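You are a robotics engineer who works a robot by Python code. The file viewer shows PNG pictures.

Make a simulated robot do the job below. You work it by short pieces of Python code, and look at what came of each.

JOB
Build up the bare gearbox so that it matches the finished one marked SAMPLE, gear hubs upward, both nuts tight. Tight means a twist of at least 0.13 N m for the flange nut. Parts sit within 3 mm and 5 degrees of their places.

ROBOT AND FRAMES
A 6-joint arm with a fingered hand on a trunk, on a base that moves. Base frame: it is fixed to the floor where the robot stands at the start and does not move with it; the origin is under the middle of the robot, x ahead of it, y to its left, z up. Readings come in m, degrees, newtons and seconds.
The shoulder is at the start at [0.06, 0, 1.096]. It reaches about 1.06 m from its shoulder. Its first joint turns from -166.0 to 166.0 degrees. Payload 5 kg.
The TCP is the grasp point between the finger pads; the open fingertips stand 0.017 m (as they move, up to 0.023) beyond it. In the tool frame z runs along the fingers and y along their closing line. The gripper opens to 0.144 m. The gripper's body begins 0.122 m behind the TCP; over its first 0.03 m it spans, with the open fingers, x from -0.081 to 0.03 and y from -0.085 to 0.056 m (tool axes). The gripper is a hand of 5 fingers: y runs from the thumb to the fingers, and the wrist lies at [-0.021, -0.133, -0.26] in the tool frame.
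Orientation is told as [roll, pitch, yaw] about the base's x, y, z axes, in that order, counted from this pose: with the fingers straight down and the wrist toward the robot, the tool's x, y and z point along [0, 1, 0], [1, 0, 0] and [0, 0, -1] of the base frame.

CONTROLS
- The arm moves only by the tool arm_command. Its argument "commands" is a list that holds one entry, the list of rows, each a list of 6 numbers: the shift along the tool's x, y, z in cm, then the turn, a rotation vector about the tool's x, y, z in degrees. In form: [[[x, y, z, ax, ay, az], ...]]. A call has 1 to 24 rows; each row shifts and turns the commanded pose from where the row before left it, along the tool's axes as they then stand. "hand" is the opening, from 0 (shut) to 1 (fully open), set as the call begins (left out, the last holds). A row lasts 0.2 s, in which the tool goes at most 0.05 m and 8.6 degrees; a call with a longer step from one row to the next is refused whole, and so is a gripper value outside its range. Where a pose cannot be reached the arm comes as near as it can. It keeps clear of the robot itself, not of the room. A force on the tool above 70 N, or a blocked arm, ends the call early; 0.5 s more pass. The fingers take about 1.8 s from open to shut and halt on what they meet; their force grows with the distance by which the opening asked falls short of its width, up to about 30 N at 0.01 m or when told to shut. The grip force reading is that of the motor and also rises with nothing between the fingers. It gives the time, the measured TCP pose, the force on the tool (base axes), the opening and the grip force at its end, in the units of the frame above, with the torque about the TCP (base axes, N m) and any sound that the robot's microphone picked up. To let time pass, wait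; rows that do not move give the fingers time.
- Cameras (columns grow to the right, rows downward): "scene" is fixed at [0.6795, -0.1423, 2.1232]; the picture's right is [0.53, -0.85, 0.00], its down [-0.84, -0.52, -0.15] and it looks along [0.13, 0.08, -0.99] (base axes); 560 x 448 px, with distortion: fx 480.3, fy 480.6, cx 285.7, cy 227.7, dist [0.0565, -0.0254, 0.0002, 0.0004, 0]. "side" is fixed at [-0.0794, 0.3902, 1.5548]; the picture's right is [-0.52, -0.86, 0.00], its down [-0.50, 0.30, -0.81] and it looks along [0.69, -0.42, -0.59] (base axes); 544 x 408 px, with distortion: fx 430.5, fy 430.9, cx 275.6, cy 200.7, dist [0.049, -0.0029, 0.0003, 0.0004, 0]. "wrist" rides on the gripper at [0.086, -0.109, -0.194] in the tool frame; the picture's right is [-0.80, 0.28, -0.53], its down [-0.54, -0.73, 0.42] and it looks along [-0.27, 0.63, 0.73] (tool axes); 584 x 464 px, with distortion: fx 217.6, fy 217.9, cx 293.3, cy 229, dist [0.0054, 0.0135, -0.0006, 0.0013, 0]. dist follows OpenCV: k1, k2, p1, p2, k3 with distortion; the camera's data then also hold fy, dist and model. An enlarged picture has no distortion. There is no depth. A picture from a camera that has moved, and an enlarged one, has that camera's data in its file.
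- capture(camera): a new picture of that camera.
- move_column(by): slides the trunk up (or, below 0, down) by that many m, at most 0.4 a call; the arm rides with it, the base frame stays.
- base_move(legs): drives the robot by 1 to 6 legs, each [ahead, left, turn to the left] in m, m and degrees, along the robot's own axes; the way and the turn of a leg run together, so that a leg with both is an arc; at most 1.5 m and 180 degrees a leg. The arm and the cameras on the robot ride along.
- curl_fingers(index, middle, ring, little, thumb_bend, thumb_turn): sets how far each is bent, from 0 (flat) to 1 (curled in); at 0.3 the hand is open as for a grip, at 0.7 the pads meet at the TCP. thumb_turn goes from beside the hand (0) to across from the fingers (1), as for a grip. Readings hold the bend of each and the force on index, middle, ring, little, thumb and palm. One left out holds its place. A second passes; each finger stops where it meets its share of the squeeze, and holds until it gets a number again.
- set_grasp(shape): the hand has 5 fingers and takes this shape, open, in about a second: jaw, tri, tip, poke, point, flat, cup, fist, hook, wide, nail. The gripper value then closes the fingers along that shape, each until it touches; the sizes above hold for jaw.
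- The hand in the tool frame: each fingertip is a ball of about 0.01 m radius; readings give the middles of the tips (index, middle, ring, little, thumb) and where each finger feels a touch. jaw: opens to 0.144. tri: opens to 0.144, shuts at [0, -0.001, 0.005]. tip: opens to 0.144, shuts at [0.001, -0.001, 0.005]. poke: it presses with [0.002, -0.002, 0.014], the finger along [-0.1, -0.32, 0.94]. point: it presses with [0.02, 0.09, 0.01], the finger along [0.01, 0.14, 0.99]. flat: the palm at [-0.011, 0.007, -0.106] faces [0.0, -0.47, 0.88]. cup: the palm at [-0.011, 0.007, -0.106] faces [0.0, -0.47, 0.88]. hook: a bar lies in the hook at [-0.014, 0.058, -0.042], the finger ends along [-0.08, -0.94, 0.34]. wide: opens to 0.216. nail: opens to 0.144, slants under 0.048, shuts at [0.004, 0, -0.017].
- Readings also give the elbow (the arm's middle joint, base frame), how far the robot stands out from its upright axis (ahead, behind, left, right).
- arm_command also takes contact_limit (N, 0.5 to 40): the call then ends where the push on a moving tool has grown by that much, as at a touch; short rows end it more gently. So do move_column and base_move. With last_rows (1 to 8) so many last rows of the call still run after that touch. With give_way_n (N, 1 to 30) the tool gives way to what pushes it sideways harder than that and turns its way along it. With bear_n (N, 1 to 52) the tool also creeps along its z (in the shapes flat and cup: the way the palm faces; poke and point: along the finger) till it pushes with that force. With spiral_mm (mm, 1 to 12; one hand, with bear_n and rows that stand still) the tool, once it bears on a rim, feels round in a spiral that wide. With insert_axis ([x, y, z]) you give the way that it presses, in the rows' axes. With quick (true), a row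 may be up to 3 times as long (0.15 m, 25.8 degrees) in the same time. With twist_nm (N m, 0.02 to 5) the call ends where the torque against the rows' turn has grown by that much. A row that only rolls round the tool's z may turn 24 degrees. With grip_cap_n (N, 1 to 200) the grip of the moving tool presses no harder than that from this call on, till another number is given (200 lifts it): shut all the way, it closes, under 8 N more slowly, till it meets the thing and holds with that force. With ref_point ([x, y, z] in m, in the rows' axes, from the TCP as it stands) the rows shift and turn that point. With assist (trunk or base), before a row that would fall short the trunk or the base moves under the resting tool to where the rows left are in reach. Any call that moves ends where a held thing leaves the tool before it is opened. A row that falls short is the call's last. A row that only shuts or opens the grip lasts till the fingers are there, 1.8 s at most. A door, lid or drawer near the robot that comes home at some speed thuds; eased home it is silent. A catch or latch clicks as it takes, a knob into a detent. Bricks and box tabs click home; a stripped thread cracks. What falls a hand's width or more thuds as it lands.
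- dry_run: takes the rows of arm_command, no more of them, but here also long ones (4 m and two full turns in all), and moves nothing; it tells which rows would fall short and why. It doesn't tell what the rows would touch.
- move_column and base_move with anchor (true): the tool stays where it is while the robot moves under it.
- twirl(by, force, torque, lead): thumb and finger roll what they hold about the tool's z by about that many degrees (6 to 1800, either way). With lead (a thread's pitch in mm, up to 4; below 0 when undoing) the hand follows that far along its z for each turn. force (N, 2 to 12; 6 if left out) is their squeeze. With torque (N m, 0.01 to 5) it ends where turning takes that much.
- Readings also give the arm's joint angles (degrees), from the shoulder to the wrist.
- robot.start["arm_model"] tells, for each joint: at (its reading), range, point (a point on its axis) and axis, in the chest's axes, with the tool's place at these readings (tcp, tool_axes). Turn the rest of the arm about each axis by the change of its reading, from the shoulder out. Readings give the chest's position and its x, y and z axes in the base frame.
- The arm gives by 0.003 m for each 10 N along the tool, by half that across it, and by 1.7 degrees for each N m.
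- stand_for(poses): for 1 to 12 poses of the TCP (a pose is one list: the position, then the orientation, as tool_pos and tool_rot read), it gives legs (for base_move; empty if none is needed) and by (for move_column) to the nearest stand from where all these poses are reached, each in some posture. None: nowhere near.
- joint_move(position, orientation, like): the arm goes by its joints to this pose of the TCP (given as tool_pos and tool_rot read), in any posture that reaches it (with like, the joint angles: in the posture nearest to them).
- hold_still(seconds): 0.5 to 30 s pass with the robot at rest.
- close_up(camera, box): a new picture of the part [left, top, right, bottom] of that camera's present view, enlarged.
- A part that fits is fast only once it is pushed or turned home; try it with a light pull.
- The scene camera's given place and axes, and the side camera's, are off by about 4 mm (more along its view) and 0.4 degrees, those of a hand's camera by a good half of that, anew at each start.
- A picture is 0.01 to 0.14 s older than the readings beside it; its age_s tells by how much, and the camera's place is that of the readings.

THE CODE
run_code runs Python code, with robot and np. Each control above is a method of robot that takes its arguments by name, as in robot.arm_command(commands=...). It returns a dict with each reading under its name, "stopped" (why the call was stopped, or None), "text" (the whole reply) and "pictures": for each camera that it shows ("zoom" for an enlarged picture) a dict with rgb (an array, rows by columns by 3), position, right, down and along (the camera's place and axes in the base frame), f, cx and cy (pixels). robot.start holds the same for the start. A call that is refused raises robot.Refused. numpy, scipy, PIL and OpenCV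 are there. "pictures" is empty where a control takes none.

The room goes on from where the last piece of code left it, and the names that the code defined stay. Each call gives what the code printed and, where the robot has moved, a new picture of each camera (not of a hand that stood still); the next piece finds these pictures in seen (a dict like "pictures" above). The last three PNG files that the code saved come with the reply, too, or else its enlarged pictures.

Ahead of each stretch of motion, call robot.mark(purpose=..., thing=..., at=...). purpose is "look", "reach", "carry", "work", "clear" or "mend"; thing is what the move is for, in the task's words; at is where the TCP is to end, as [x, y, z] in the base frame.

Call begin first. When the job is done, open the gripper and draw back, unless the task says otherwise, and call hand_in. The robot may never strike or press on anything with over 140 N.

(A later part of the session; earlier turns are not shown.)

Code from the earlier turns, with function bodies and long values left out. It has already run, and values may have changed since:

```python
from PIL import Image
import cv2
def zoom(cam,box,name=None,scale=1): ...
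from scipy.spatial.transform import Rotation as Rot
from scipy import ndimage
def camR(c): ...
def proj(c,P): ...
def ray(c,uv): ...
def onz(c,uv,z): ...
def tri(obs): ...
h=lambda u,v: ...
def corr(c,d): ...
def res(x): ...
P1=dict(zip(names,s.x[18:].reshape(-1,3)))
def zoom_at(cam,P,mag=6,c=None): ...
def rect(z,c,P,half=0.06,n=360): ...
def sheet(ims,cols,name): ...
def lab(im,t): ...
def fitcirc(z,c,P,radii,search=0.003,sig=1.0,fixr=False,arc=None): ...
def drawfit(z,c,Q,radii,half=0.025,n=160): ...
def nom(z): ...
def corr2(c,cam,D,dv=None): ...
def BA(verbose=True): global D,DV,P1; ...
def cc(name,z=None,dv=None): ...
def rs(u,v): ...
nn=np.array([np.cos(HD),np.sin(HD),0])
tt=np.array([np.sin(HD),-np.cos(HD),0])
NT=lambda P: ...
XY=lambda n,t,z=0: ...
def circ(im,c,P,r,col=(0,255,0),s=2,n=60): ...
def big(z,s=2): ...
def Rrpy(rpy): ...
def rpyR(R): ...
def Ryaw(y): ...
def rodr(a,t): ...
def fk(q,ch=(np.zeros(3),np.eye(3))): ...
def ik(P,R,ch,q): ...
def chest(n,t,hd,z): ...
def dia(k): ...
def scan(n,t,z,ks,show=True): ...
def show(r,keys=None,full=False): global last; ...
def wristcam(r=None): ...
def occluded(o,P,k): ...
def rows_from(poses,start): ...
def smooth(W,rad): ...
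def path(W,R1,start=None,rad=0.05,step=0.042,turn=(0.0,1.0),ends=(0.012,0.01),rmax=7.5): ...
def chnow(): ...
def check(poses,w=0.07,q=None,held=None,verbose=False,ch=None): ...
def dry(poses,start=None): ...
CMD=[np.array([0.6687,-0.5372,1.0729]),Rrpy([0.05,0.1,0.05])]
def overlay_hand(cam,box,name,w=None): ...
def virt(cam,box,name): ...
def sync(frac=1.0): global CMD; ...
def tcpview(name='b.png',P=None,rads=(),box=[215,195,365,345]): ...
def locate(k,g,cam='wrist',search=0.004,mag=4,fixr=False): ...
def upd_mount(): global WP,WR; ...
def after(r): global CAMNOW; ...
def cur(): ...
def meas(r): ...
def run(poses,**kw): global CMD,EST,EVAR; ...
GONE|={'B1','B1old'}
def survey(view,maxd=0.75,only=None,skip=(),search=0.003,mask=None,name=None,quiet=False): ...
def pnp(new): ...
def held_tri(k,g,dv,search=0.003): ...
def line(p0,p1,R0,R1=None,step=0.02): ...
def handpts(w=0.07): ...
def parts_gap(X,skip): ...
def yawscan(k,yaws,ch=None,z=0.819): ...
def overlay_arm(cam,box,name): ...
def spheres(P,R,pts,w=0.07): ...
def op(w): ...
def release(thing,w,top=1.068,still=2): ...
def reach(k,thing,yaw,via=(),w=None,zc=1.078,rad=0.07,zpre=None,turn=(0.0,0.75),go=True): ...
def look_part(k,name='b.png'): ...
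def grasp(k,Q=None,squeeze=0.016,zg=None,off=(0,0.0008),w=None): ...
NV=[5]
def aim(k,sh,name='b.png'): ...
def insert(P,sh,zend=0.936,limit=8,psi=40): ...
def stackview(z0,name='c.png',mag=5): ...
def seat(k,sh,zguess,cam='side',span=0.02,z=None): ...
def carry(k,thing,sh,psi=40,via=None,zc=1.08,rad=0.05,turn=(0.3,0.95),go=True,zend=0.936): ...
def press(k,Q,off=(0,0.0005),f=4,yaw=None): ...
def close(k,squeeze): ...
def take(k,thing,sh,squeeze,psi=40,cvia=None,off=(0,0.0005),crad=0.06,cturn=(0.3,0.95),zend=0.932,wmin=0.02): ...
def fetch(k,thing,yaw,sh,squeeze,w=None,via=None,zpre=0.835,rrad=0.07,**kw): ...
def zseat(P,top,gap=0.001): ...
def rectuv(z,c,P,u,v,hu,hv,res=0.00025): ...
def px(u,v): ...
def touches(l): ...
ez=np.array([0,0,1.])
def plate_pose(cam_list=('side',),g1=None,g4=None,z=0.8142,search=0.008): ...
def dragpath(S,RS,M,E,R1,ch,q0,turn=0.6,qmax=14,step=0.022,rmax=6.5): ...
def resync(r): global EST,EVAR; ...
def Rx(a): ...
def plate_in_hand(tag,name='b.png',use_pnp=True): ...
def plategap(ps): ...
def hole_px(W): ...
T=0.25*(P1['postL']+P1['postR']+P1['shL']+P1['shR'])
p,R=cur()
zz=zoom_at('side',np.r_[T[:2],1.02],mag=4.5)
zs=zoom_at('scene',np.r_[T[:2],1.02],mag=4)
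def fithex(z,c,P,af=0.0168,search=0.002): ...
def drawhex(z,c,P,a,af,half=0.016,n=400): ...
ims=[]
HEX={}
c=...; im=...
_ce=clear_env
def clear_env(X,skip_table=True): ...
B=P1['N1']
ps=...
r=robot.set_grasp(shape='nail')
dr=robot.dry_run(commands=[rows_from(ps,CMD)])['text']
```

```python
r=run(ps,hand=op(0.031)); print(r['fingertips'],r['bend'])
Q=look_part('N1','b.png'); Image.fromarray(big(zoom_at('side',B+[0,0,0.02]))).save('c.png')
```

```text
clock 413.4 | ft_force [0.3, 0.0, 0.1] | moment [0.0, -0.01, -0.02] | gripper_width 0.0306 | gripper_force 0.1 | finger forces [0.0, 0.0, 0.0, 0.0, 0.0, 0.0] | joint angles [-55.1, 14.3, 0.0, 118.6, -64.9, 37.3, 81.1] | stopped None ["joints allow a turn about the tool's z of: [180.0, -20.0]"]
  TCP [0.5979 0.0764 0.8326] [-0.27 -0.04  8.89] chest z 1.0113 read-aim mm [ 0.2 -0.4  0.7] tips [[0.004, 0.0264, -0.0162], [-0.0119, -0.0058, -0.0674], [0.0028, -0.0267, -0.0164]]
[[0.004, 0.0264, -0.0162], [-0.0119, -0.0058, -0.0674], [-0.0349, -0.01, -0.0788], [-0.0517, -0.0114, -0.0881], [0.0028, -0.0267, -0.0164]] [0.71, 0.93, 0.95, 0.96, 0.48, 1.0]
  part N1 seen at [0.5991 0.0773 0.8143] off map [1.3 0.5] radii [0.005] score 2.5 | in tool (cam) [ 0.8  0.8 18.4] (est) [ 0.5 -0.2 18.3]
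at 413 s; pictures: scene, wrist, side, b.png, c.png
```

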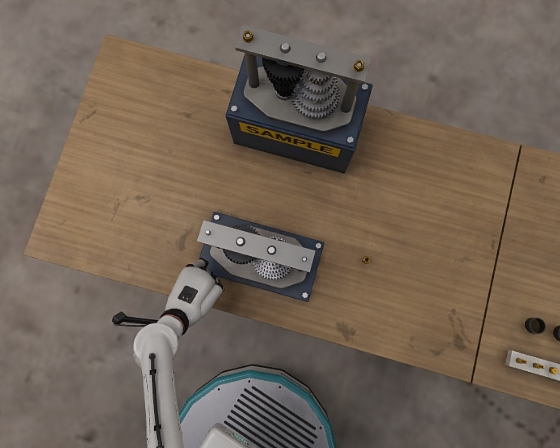

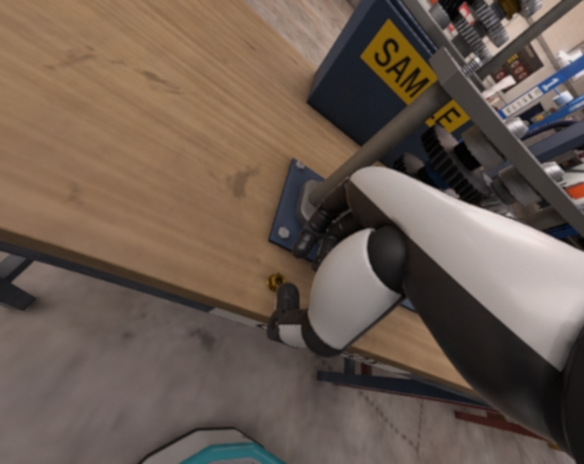

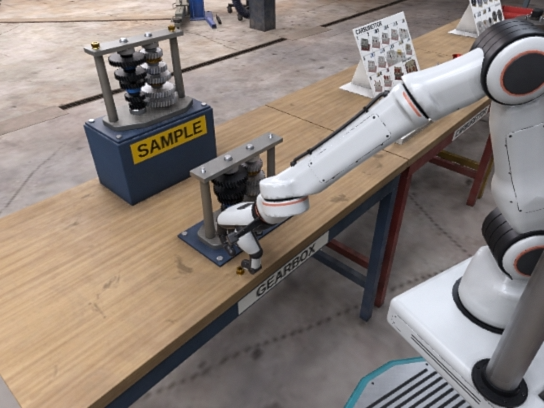

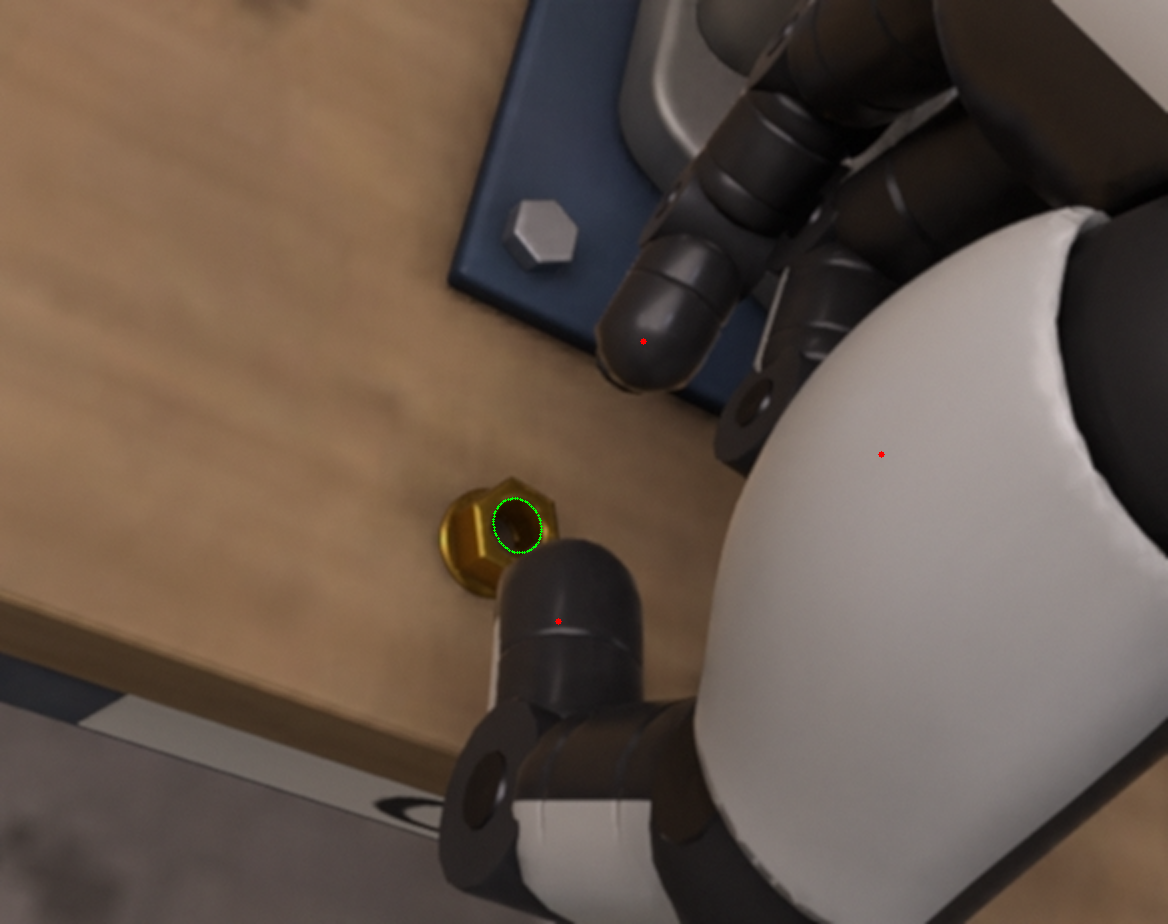

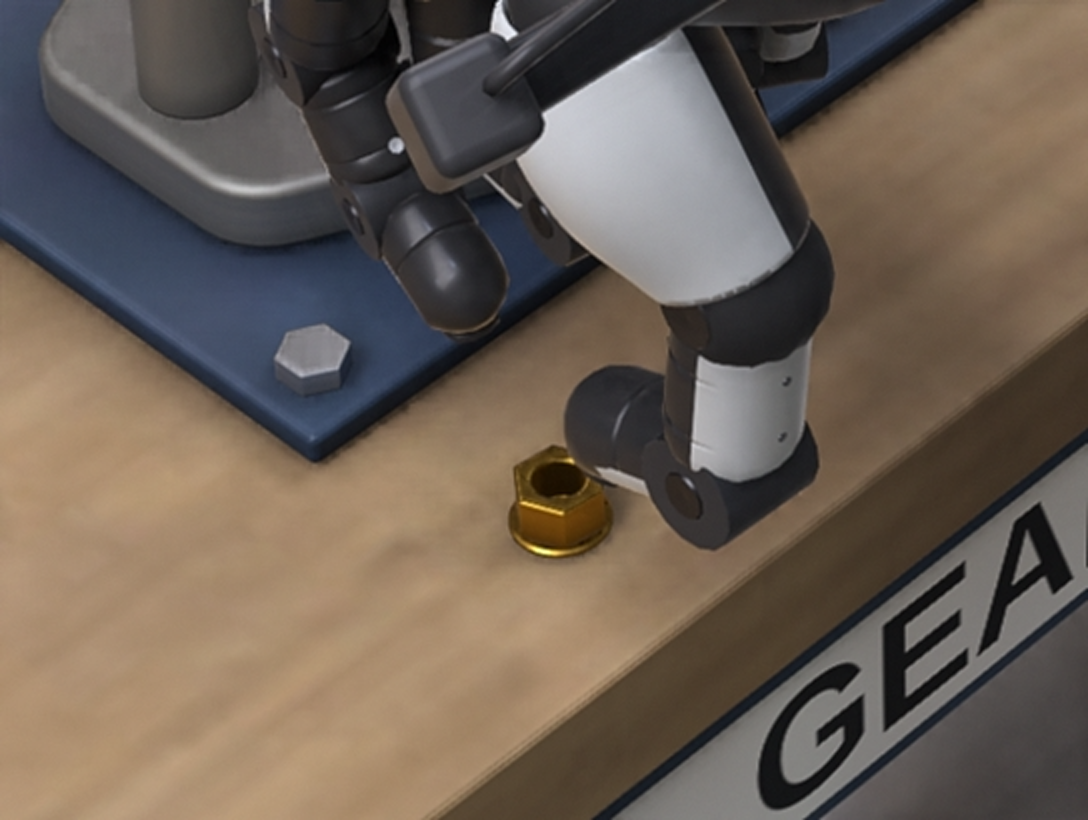

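```python
zw=zoom('wrist',[215,195,365,345]); cw=cc('wrist',zw); zs=zoom_at('side',B+[0,0,0.02]); cs=cc('side',zs)
Qc,e=tri([(cw,px(452,277)),(cs,px(314,443))]); print('base corner top',NT(Qc).round(4),np.round(e,4))
print('bottom',NT(onz(cs,px(316,461),0.8017)).round(4))
p,R=cur()
for name,a,b in(('index DIP',(665,205),(350,213)),('thumb IP',(482,790),(683,497))):
    Qj,e=tri([(cw,px(*a)),(cs,px(*b))]); print(name,(R.T@(Qj-p)*1000).round(1),np.round(e,4))
```

```text
base corner top [0.6395 0.0717 0.8126] [0.0002 0.0002]
bottom [0.644  0.0755 0.8017]
index DIP [ 12.5  48.8 -25. ] [0.0006 0.0006]
thumb IP [ 10.5 -56.8 -27.1] [0.0001 0.0001]
at 413 s; pictures: 1042_zoom.png, 1043_zoom.png
```

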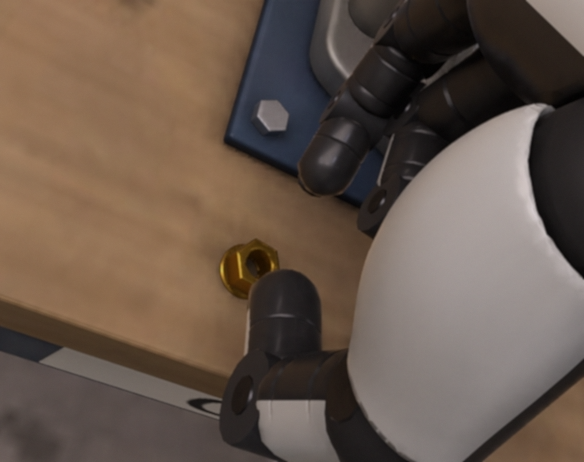

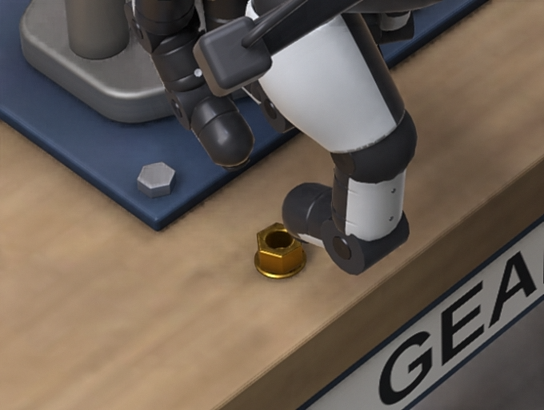

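```python
p,R=cur(); G=p+R@[-0.0027,-0.0002,0]; R=Ryaw(9); d=p[2]-0.8015
r=run([(np.r_[G[:2],p[2]-d*u],R) for u in(0.3,0.62,0.87,1,1,1,1,1,1)],bear_n=3)
print(r['fingertips'])
ok=not r['stopped'] and cur()[0][2]<0.7975
tcpview('a.png')
if ok:
    p,R=cur(); r=run([(p,R)]*2,hand=0,grip_cap_n=5,bear_n=3); print(r['fingertips'])
tcpview('b.png'); Image.fromarray(big(zoom_at('side',B))).save('c.png')
```

```text
clock 415.5 | ft_force [-0.1, -0.7, 4.3] | moment [0.02, -0.17, -0.01] | gripper_width 0.0308 | gripper_force 0.0 | finger forces [5.1, 0.0, 0.0, 0.1, 0.0, 0.0] | joint angles [-54.8, 17.9, 0.0, 120.5, -72.9, 33.4, 92.5] | stopped None ['mean force: [-0.09, -0.01, 2.2]', 'touch: [[-0.0002, 0.0475, -0.018], -, -, -, -]', "joints allow a turn about the tool's z of: [180.0, -20.0]"]
  TCP [0.5986 0.0745 0.795 ] [ 0.37 -0.43  8.83] chest z 1.0106 read-aim mm [ 0.4  0.8 -6.5] tips [[0.004, 0.0264, -0.0162], [-0.0119, -0.0058, -0.0674], [0.0028, -0.0267, -0.0164]]
[[0.004, 0.0264, -0.0162], [-0.0119, -0.0058, -0.0674], [-0.0349, -0.01, -0.0788], [-0.0517, -0.0114, -0.0881], [0.0028, -0.0267, -0.0164]]
clock 417.4 | ft_force [-1.1, 0.5, 1.8] | moment [0.03, 0.05, 0.04] | gripper_width 0.0133 | gripper_force 5.0 | finger forces [4.8, 0.1, 0.0, 0.1, 4.3, 0.1] | joint angles [-54.8, 17.9, 0.0, 120.5, -72.4, 33.3, 92.0] | stopped None ['mean force: [0.12, -0.26, 1.42]', 'touch: [[0.0038, 0.0076, -0.0128], -, -, -, [0.0026, -0.0112, -0.0138]]', "joints allow a turn about the tool's z of: [180.0, -20.0]"]
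  TCP [0.5975 0.0747 0.7944] [ 0.31 -0.17  8.87] chest z 1.0106 read-aim mm [-1.1  0.2 -0.6] tips [[0.0039, 0.015, -0.0169], [-0.0112, -0.0049, -0.0773], [0.0029, -0.0194, -0.0187]]
[[0.0039, 0.015, -0.0169], [-0.0112, -0.0049, -0.0773], [-0.0355, -0.0092, -0.0877], [-0.0513, -0.0104, -0.0948], [0.0029, -0.0194, -0.0187]]
at 417 s; pictures: scene, wrist, side, a.png, b.png, c.png
```

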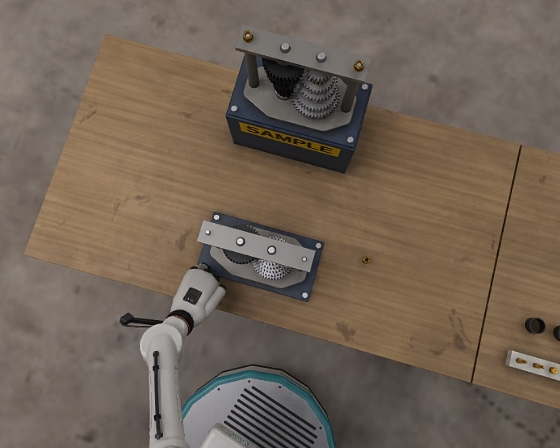

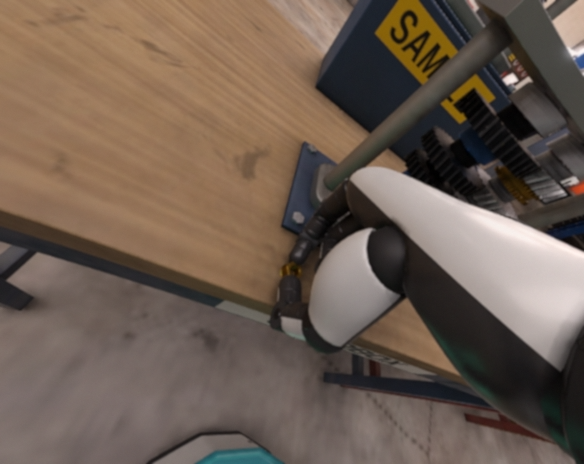

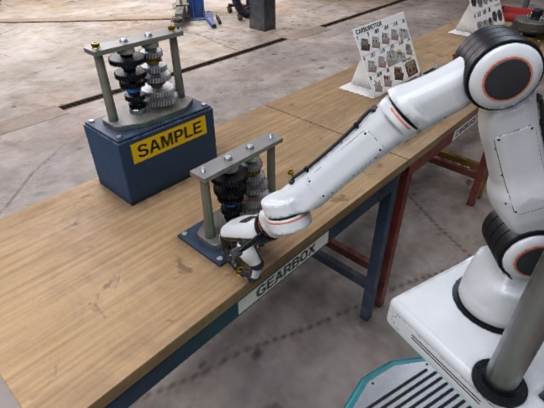

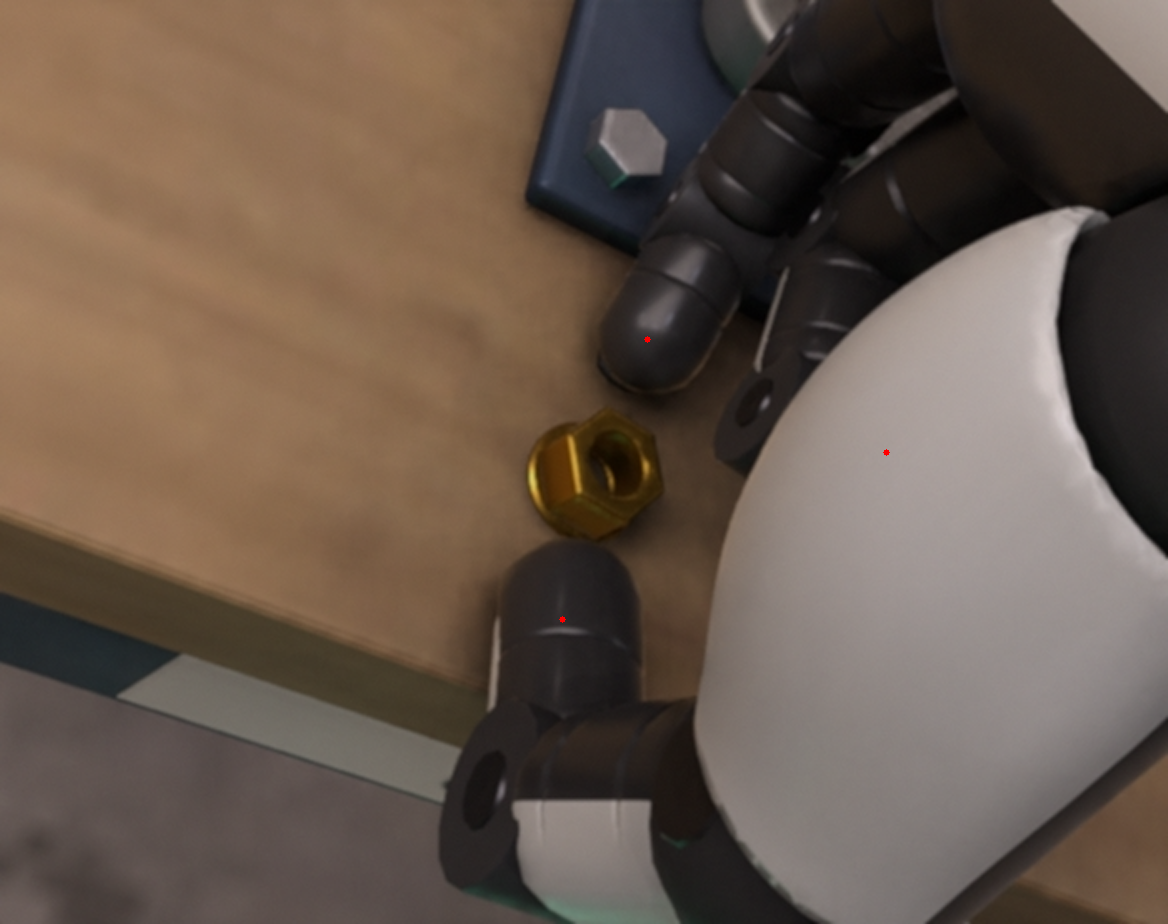

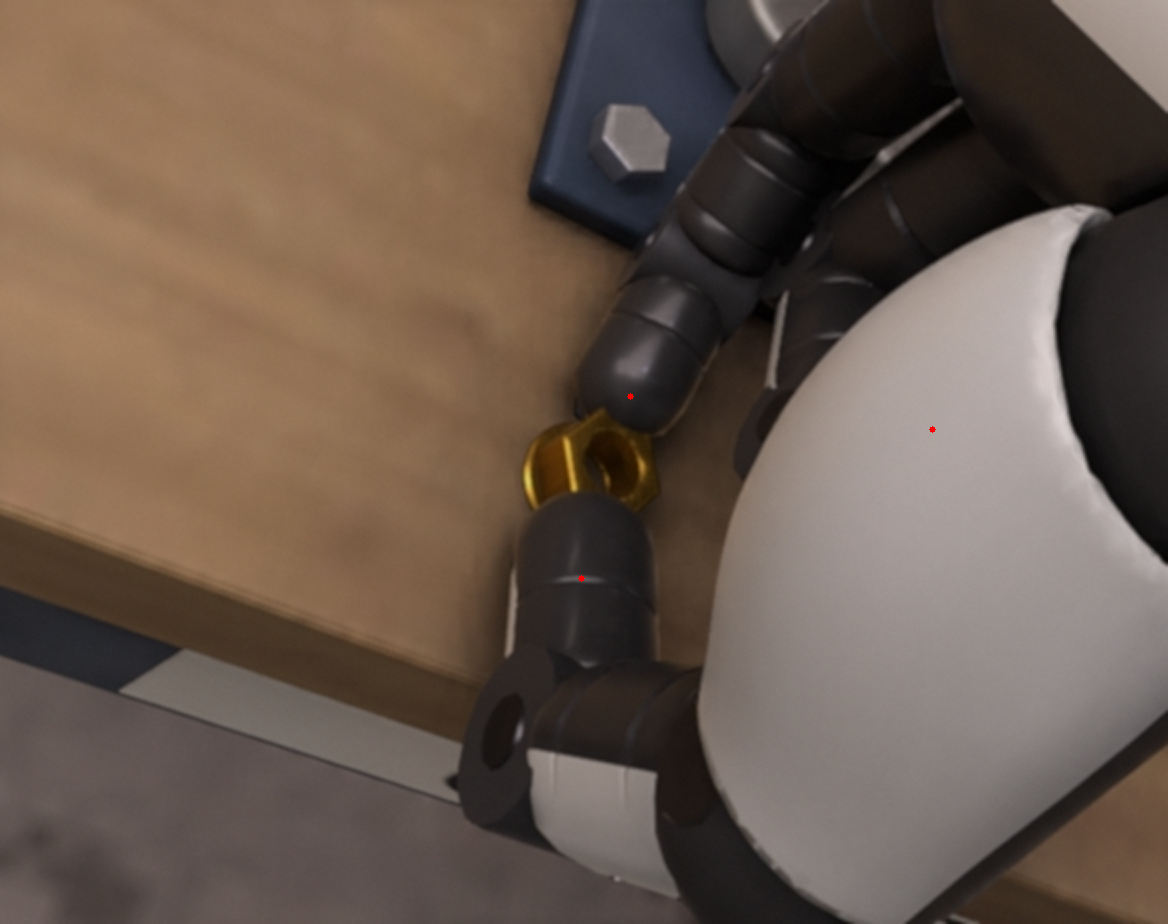

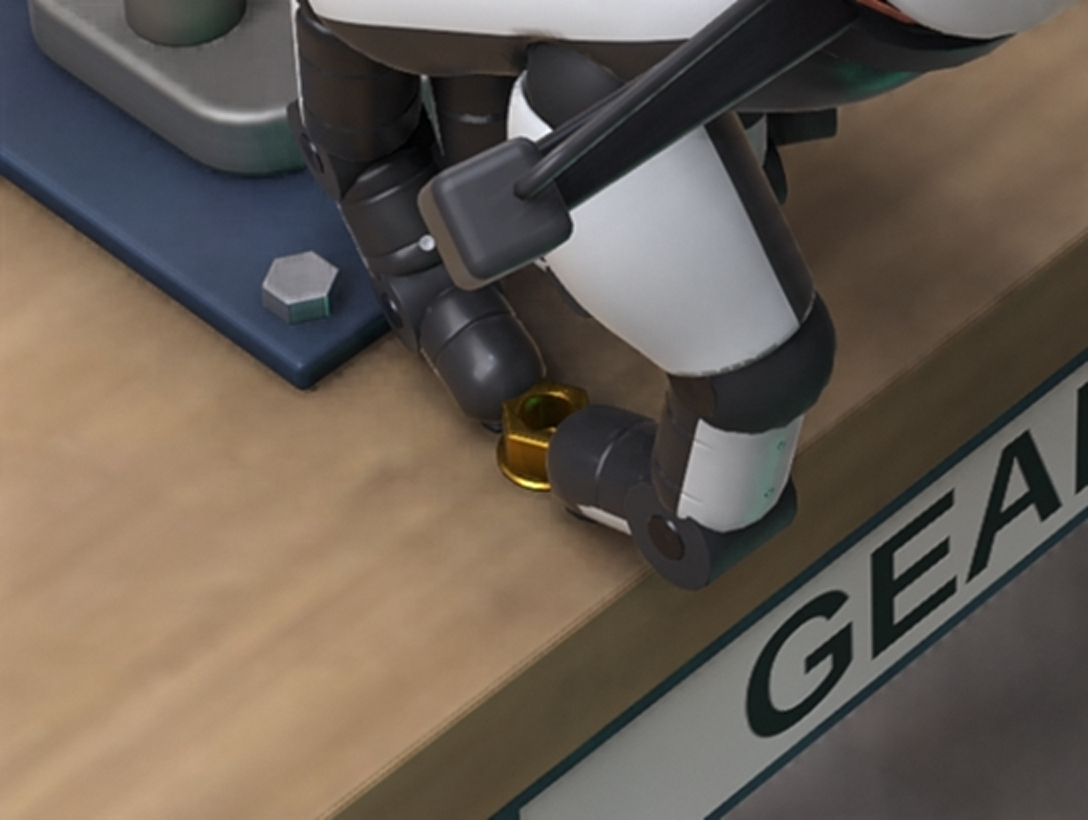

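```python
p,R=cur(); TL=P1['postL']; GONE.add('N1')
robot.mark(purpose='carry',thing='flange nut',at=[float(TL[0]),float(TL[1]),1.025])
r=run([(p+dz*ez,R) for dz in(0.004,0.012,0.020)]); print(r['fingertips'])
WN=tcpview('b.png',box=[250,235,330,315]); Image.fromarray(big(zoom_at('side',B+[0,0,0.02]))).save('c.png')
```

```text
clock 418.4 | ft_force [0.4, -0.3, 0.1] | moment [-0.02, -0.01, 0.03] | gripper_width 0.0132 | gripper_force 5.3 | finger forces [3.9, 0.0, 0.0, 0.0, 3.8, 0.0] | joint angles [-54.7, 15.7, 0.0, 120.1, -68.8, 34.7, 87.0] | stopped None ['touch: [[0.0036, 0.0072, -0.0158], -, -, -, [0.0034, -0.0102, -0.0146]]', "joints allow a turn about the tool's z of: [180.0, -20.0]"]
  TCP [0.5982 0.0739 0.814 ] [ 0.32 -0.19  8.86] chest z 1.0106 read-aim mm [ 1.3 -1.4 -0.9] tips [[0.0039, 0.015, -0.0169], [-0.0117, -0.0035, -0.0808], [0.0023, -0.0188, -0.018]]
[[0.0039, 0.015, -0.0169], [-0.0117, -0.0035, -0.0808], [-0.0358, -0.0072, -0.0906], [-0.0525, -0.0105, -0.0978], [0.0023, -0.0188, -0.018]]
at 418 s; pictures: scene, wrist, side, b.png, c.png
```

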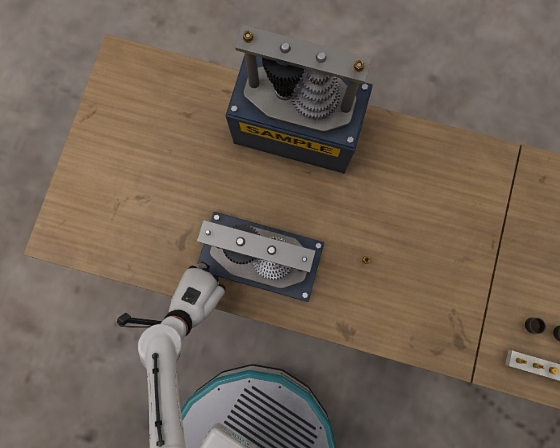

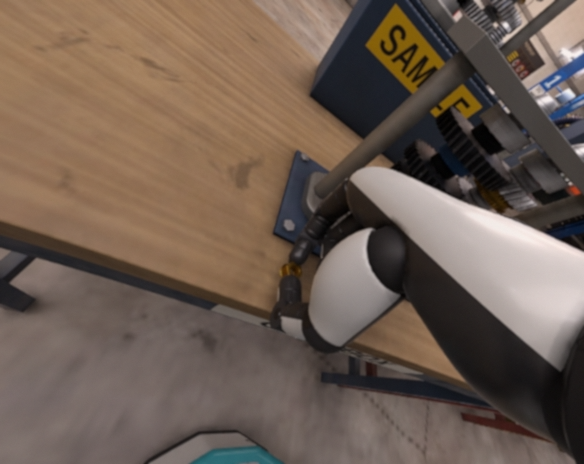

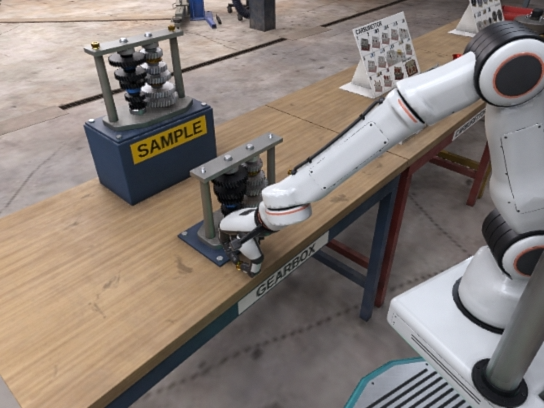

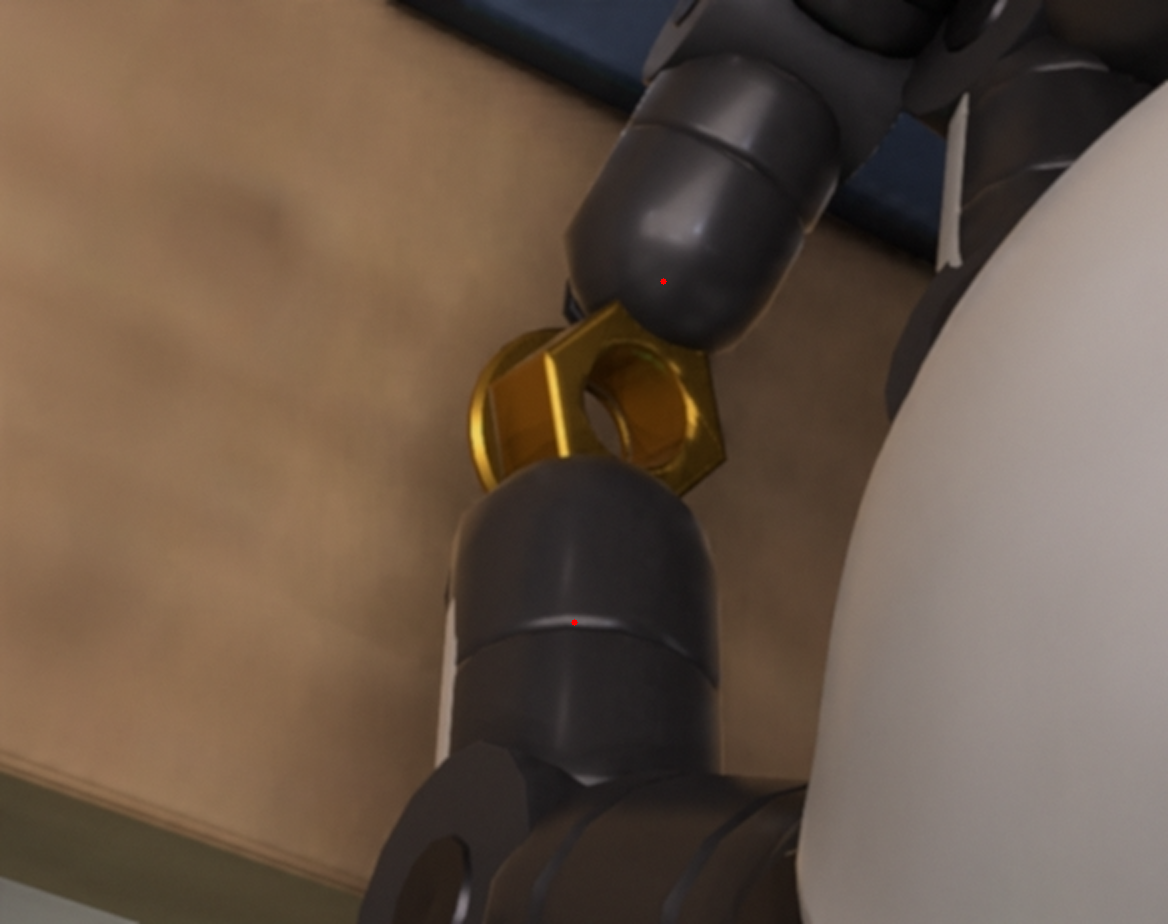

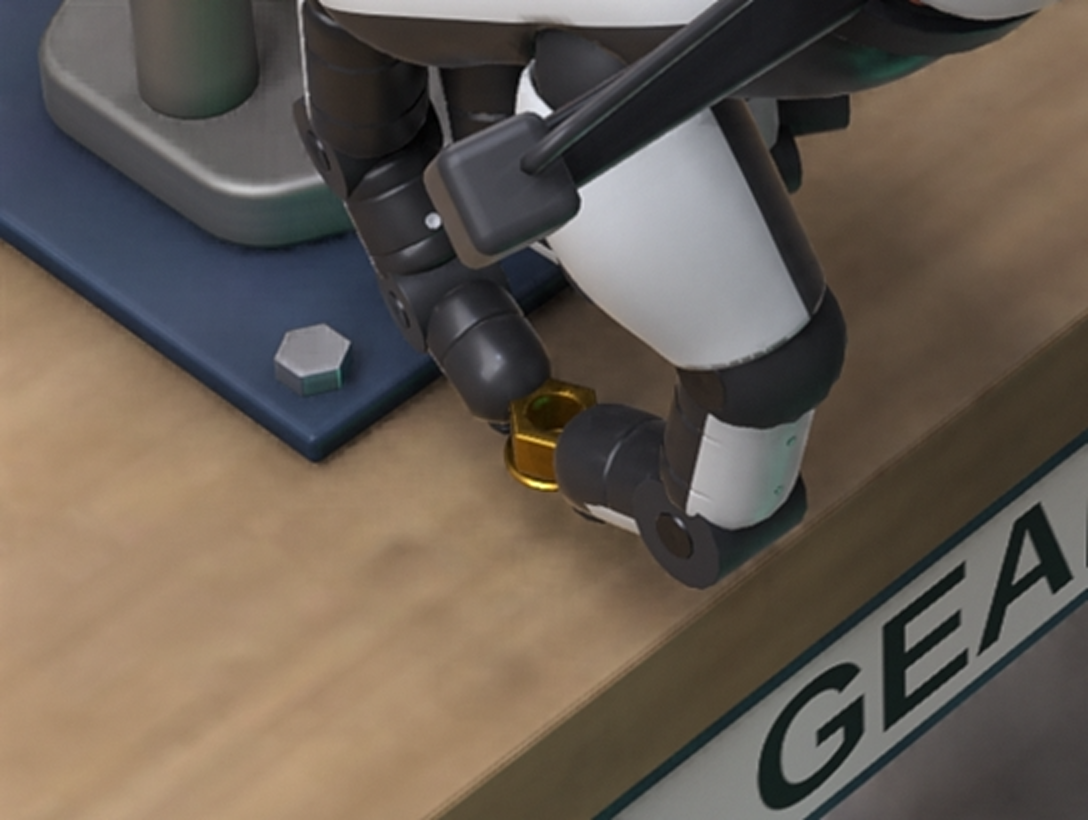

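```python
RN=Ryaw(52); NIN=np.array([0.0034,-0.0015,-0.0183]); A=np.r_[TL[:2],1.0505]-RN@NIN
p,R=cur()
ps=path([np.r_[p[:2],0.87],XY(0.605,0.10,1.055),np.r_[A[:2],1.055],A],RN,rad=0.05,ends=(0.015,0.005),turn=(0.35,0.92),rmax=6)
check(ps[:-2],w=0.04,verbose=True); dr=robot.dry_run(commands=[rows_from(ps,CMD)])['text']; print(dr)
if dr.startswith('every'):
    r=run(ps); print(r['fingertips'])
    WN=tcpview('b.png',box=[250,235,330,315]); SN=zoom_at('side',TL+[0,0,0.01]); Image.fromarray(big(SN)).save('c.png')
```

```text
[0.595 0.1   0.837] [ 0. -0.  9.] [-55.  13.   0. 119. -65.  37.  81.] [  0. 119.  37.   6.  42. 348.]
[0.595 0.1   0.874] [ 0. -0.  9.] [-54.  10.   0. 118. -59.  40.  72.] [  0. 118.  40.   9.  41. 347.]
[0.597 0.1   0.915] [ 0. -0.  9.] [-54.   7.   0. 115. -55.  45.  64.] [  0. 115.  45.   8.  40. 345.]
[0.599 0.1   0.957] [ 0. -0. 11.] [-54.   4.   0. 112. -51.  48.  54.] [  0. 112.  48.  10.  27. 342.]
[0.601 0.1   0.988] [ 0. -0. 17.] [-52.   1.   0. 110. -44.  48.  42.] [  0. 110.  48.  12.  22. 339.]
[0.603 0.1   1.014] [ 0. -0. 23.] [-50.  -0.   0. 108. -37.  47.  30.] [  0. 108.  47.  12.  32. 339.]
[0.611 0.101 1.035] [ 0. -0. 29.] [-48.  -0.   0. 106. -30.  47.  17.] [  0. 106.  47.  13.  41. 334.]
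[0.627 0.104 1.05 ] [ 0. -0. 35.] [-45.   1.   0. 102. -21.  47.   3.] [  0. 102.  47.  14.  35. 321.]
[0.65  0.107 1.055] [ 0. -0. 41.] [-41.   4.   0.  98. -13.  48. -11.] [  0.  98.  48.  14.  21. 302.]
[0.677 0.112 1.055] [ 0. -0. 46.] [-38.   8.   0.  93.  -5.  49. -25.] [  0.  93.  49.  14.   6. 278.]
[0.708 0.117 1.053] [ 0. -0. 52.] [-35.  14.   0.  86.   0.  53. -37.] [  0.  86.  53.  12.   2. 249.]
rows 11 ikerr 0.0 elbow 86..119 wrist>=37 dq<=14 gap gearbox 2 (row 10) sample 249
every row is in reach
fingertips at the last pose, as now bent (base frame): [[0.74, 0.108, 1.047], [0.741, 0.083, 1.112], [0.759, 0.066, 1.122], [0.77, 0.055, 1.129], [0.72, 0.08, 1.049]]
clock 421.5 | ft_force [-0.4, 0.7, 0.7] | moment [-0.05, -0.01, 0.02] | gripper_width 0.0131 | gripper_force 5.5 | finger forces [3.7, 0.0, 0.0, 0.0, 3.7, 0.0] | joint angles [-34.1, 17.8, 0.0, 83.4, 1.3, 51.9, -38.9] | stopped None ['touch: [[0.0042, 0.0078, -0.015], -, -, -, [0.0028, -0.01, -0.015]]', "joints allow a turn about the tool's z of: [110.0, -70.0]"]
  TCP [0.7356 0.0935 1.0319] [ 0.02  0.56 51.94] chest z 1.0112 read-aim mm [ 2.   0.7 -0.3] tips [[0.0039, 0.015, -0.0169], [-0.0117, -0.0035, -0.0808], [0.0023, -0.0188, -0.018]]
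[[0.0039, 0.015, -0.0169], [-0.0117, -0.0035, -0.0808], [-0.0358, -0.0072, -0.0906], [-0.0525, -0.0105, -0.0978], [0.0023, -0.0188, -0.018]]
at 421 s; pictures: scene, wrist, side, b.png, c.png
```

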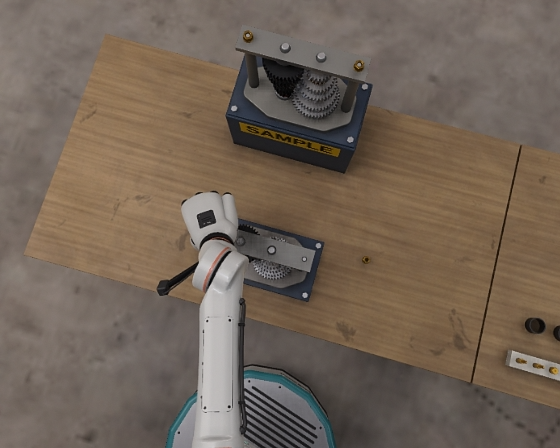

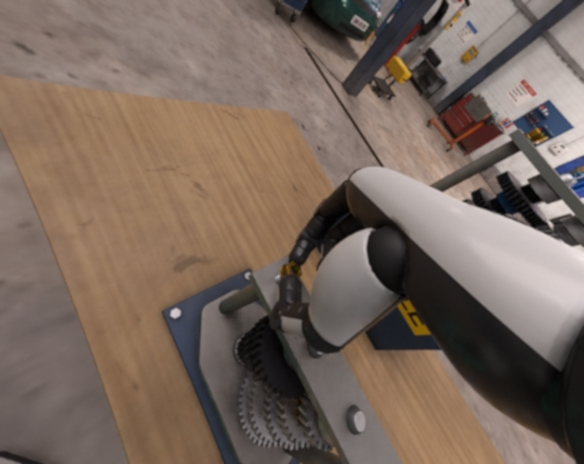

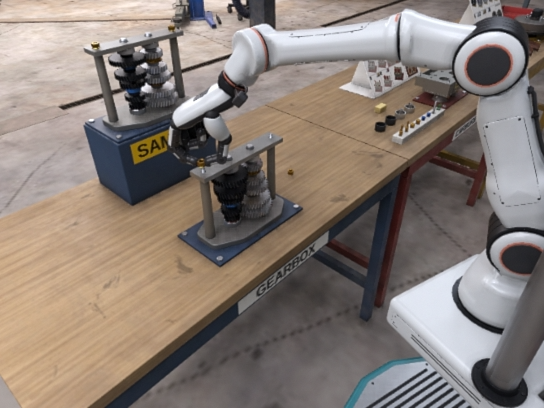

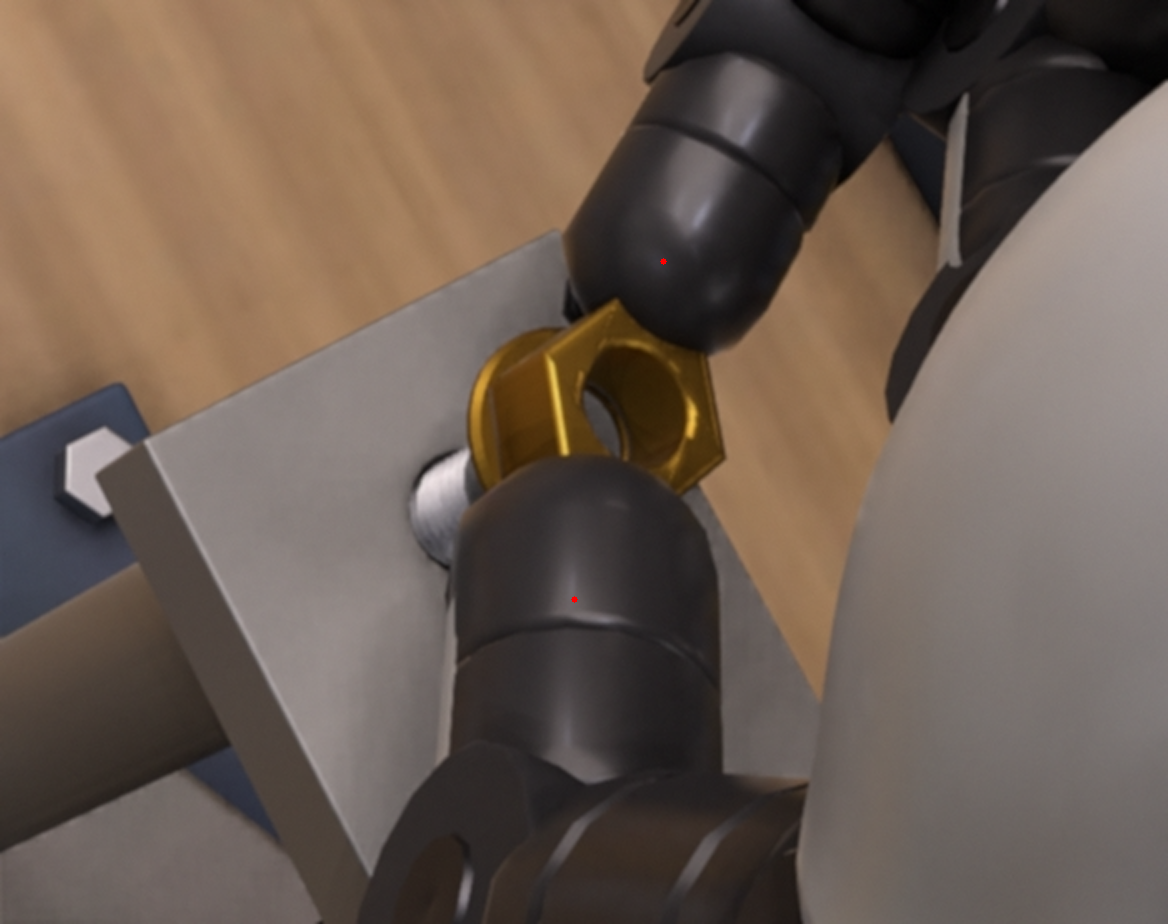

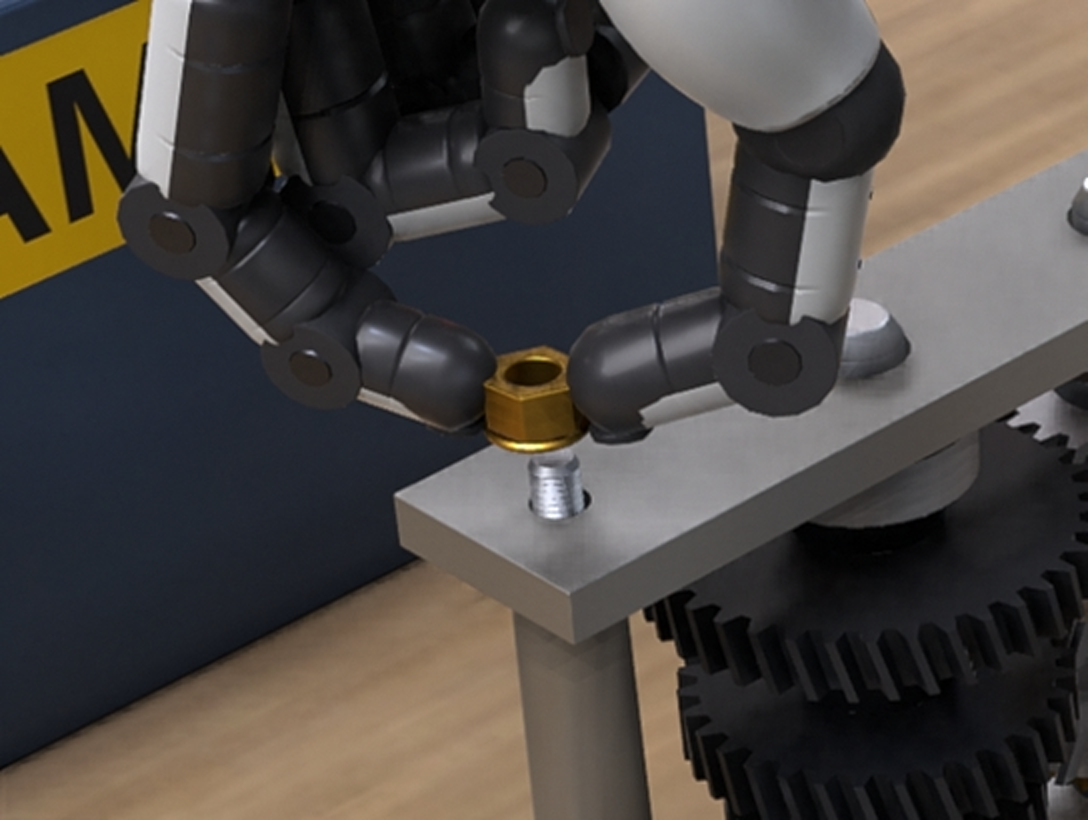

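```python
def edge_img(z,sig):
    img=cv2.GaussianBlur(np.sqrt(z['rgb'].astype(np.float32)+4),(0,0),sig); return cv2.Sobel(img,cv2.CV_32F,1,0),cv2.Sobel(img,cv2.CV_32F,0,1)
def esc(G,c,Q,Tn):
    uv=proj(c,Q); d=proj(c,Q+1e-4*Tn)-uv; d/=np.linalg.norm(d,axis=1)[:,None]
    g=sum((ndimage.map_coordinates(G[0][...,j],uv.T[::-1],order=1)*d[:,1]-ndimage.map_coordinates(G[1][...,j],uv.T[::-1],order=1)*d[:,0])**2 for j in range(3))
    return (g+.5)**.25
def nutmodel(P,Rn,af=0.0168,h=0.0122,rf=0.0105):
    th=np.linspace(0,2*np.pi,48,endpoint=False); E=np.c_[np.cos(th),np.sin(th),0*th]; Tn=np.c_[-np.sin(th),np.cos(th),0*th]
    pts=[0.0052*E]; tan=[Tn]; s_=np.linspace(-0.45,0.45,7)
    for i in range(6):
        b=np.radians(60*i); n_=np.array([np.cos(b),np.sin(b),0]); e=np.array([-n_[1],n_[0],0]); pts.append(af/2*n_+np.outer(s_*af*0.577,e)); tan.append(np.tile(e,(7,1)))
    top=(np.vstack(pts)@Rn.T+P,np.vstack(tan)@Rn.T)
    fl=((rf*E-[0,0,h-0.0008])@Rn.T+P,Tn@Rn.T,E@Rn.T)
    return top,fl
def nutview(z,c,P,Rn,half=None,s=2):
    im=big(z,s); top,fl=nutmodel(P,Rn)
    for Q,col in((top[0],(0,255,0)),(fl[0],(255,0,255))):
        for u in proj(c,Q): cv2.circle(im,(int(round((u[0]+.5)*s-.5)),int(round((u[1]+.5)*s-.5))),1,col,-1)
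    return im
def crop(im,c,P,w,s=2,n=500):
    u=(proj(c,P)[0]*s).astype(int); x0,y0=max(0,u[0]-w),max(0,u[1]-w); return cv2.resize(im[y0:y0+2*w,x0:x0+2*w],(n,n),interpolation=cv2.INTER_CUBIC)
def aimnut(k,post,name='a.png'):
    p,R=cur(); TT=P1[post]; NV[0]+=1; new=survey('v%d'%NV[0],maxd=0.55,quiet=True,skip=[post]); print([o[0] for o in new]); dv=pnp(new)
    g=p+R@NIN; zw=zoom('wrist',[245,230,335,320]); cw=cc('wrist',zw,dv); zs=zoom_at('side',g); cs=cc('side',zs)
    Qw,rw,_=fitcirc(zw,cw,g,[0.0052],search=0.003,sig=2); Qs,rs_,_=fitcirc(zs,cs,g,[0.0052],search=0.004)
    P,e=tri([(cw,proj(cw,Qw)[0]),(cs,proj(cs,Qs)[0])]); print('bore top vs stud',((P-TT)*1000).round(1),'gap',round(e[0]*2000,2),'in tool',(R.T@(P-p)*1000).round(1))
    Gw,Gs=edge_img(zw,2),edge_img(zs,1.0); yw=rpyR(R)[2]; xt=R[:,0]
    def pose(x): return P+x[:3]/1000,Rot.from_rotvec(np.radians([x[3],x[4],0])).as_matrix()@Rot.from_euler('z',yw+x[5],degrees=True).as_matrix()
    def cost(x):
        top,fl=nutmodel(*pose(x)); m=fl[2]@xt>0.55
        return -(esc(Gw,cw,*top).mean()/2+esc(Gs,cs,*top).mean()/3+0.5*esc(Gw,cw,fl[0][m],fl[1][m]).mean()/2+0.5*esc(Gs,cs,fl[0][m],fl[1][m]).mean()/3)
    from scipy.optimize import minimize
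    best=min((minimize(cost,x0,method='Nelder-Mead',options=dict(initial_simplex=np.vstack([x0,x0+np.diag([.3,.3,.3,2,2,2])]),xatol=0.02,fatol=1e-4)) for x0 in [np.array([0,0,0,a,b,0.]) for a in(-3,3) for b in(-3,3)]),key=lambda o:o.fun)
    Pn,Rn=pose(best.x); bot=Pn-0.0122*Rn[:,2]
    print('model fit',best.x.round(1),round(best.fun,2),'top',((Pn-TT)*1000).round(1),'bottom',((bot-TT)*1000).round(1),'axis in tool deg',np.degrees(R.T@Rn[:,2])[:2].round(1))
    a=nutview(zw,cw,Pn,Rn); b=nutview(zs,cs,Pn,Rn)
    for im,c in((a,cw),(b,cs)):
        circ(im,c,TT,0.004,(0,255,255),n=24); circ(im,c,np.r_[TT[:2],1.0213],0.005,(255,0,0),n=24)
    sheet([crop(a,cw,TT+[0,0,0.008],230,n=580),crop(b,cs,TT+[0,0,0.004],130,n=580)],2,name)
    return Pn,Rn,bot
Pn,Rn,bot=aimnut('N1','postL')
```

```text
['shL', 'shR', 'bo1', 'bo2']
  pnp n=4 [-1.1  0.6  0. ] [-0.04  0.03  0.07] res [4.3 1.1 0.5 0.4]
bore top vs stud [ 1.3  1.8 18.2] gap 0.02 in tool [  4.5  -1.1 -19.1]
model fit [-0.   0.   0.  -1.9  0.   0.8] -3.54 top [ 1.3  1.8 18.2] bottom [1.3 1.4 6. ] axis in tool deg [1.2 1. ]
at 421 s; pictures: a.png
```

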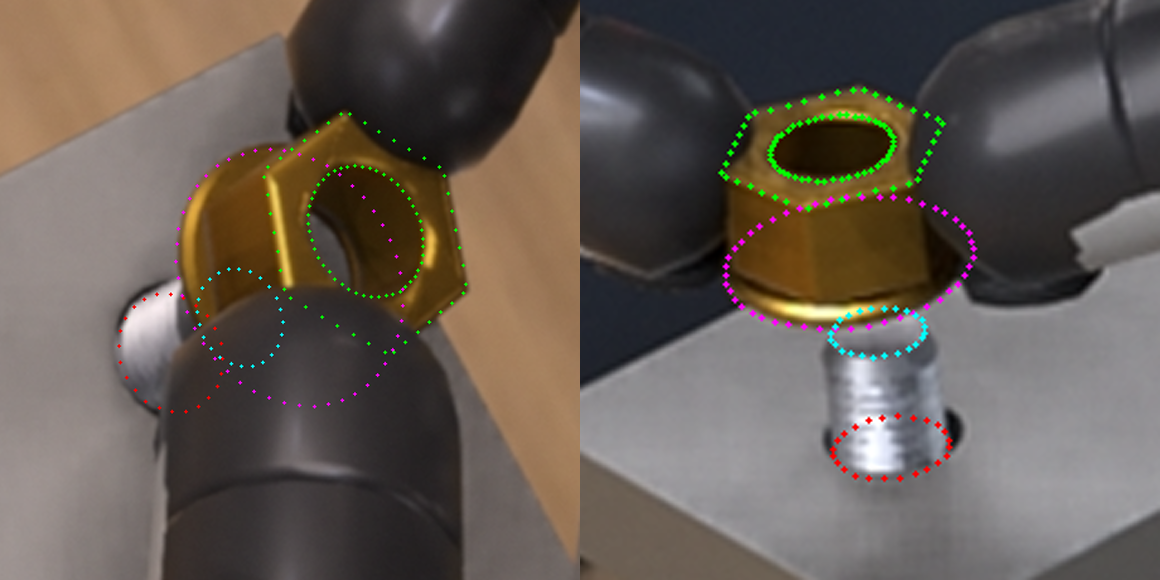

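```python
p,R=cur(); Rt=Ryaw(52); c_=0.5*(Pn+bot); off=R.T@(c_-p)
A=np.r_[TL[:2],c_[2]]-Rt@off; print(A-p)
r=run([(A-[0,0,dz],Rt) for dz in(0.002,0.004,0.005,0.005,0.005,0.005,0.005,0.005)],bear_n=2.5); print(r['fingertips'])
print('sank',(p[2]-cur()[0][2])*1000)
Pn,Rn,bot=aimnut('N1','postL')
```

```text
[-0.0012 -0.0015  0.    ]
clock 423.2 | ft_force [-0.7, -0.9, 3.1] | moment [0.02, -0.01, 0.0] | gripper_width 0.0133 | gripper_force 4.8 | finger forces [4.2, 0.0, 0.0, 0.0, 5.4, 0.0] | joint angles [-33.9, 17.2, 0.0, 86.2, 3.9, 48.6, -39.6] | stopped None ['mean force: [0.56, -0.28, 0.9]', 'touch: [[0.0045, 0.0067, -0.0153], -, -, -, [0.0017, -0.0106, -0.0126]]', "joints allow a turn about the tool's z of: [120.0, -80.0]"]
  TCP [0.7337 0.0919 1.0208] [ 0.21 -0.39 52.01] chest z 1.0113 read-aim mm [-0.7 -0.1 -6.2] tips [[0.0039, 0.015, -0.0169], [-0.0117, -0.0035, -0.0808], [0.0023, -0.0188, -0.018]]
[[0.0039, 0.015, -0.0169], [-0.0117, -0.0035, -0.0808], [-0.0358, -0.0072, -0.0906], [-0.0525, -0.0105, -0.0978], [0.0023, -0.0188, -0.018]]
sank 11.137746157786177
['shR', 'bo1', 'bo2']
  pnp n=3 [ 0.4 -0.  -0.3] [ 0.02 -0.05 -0.04] res [0.1 0.2 0.1]
bore top vs stud [0.2 0.1 7.5] gap 0.04 in tool [  3.9  -0.4 -19.6]
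model fit [-0.  -0.   0.2 -0.3 -0.8 -0.5] -3.41 top [0.2 0.1 7.7] bottom [ 0.4 -0.  -4.5] axis in tool deg [1.  0.1]
at 423 s; pictures: scene, wrist, side, a.png
```

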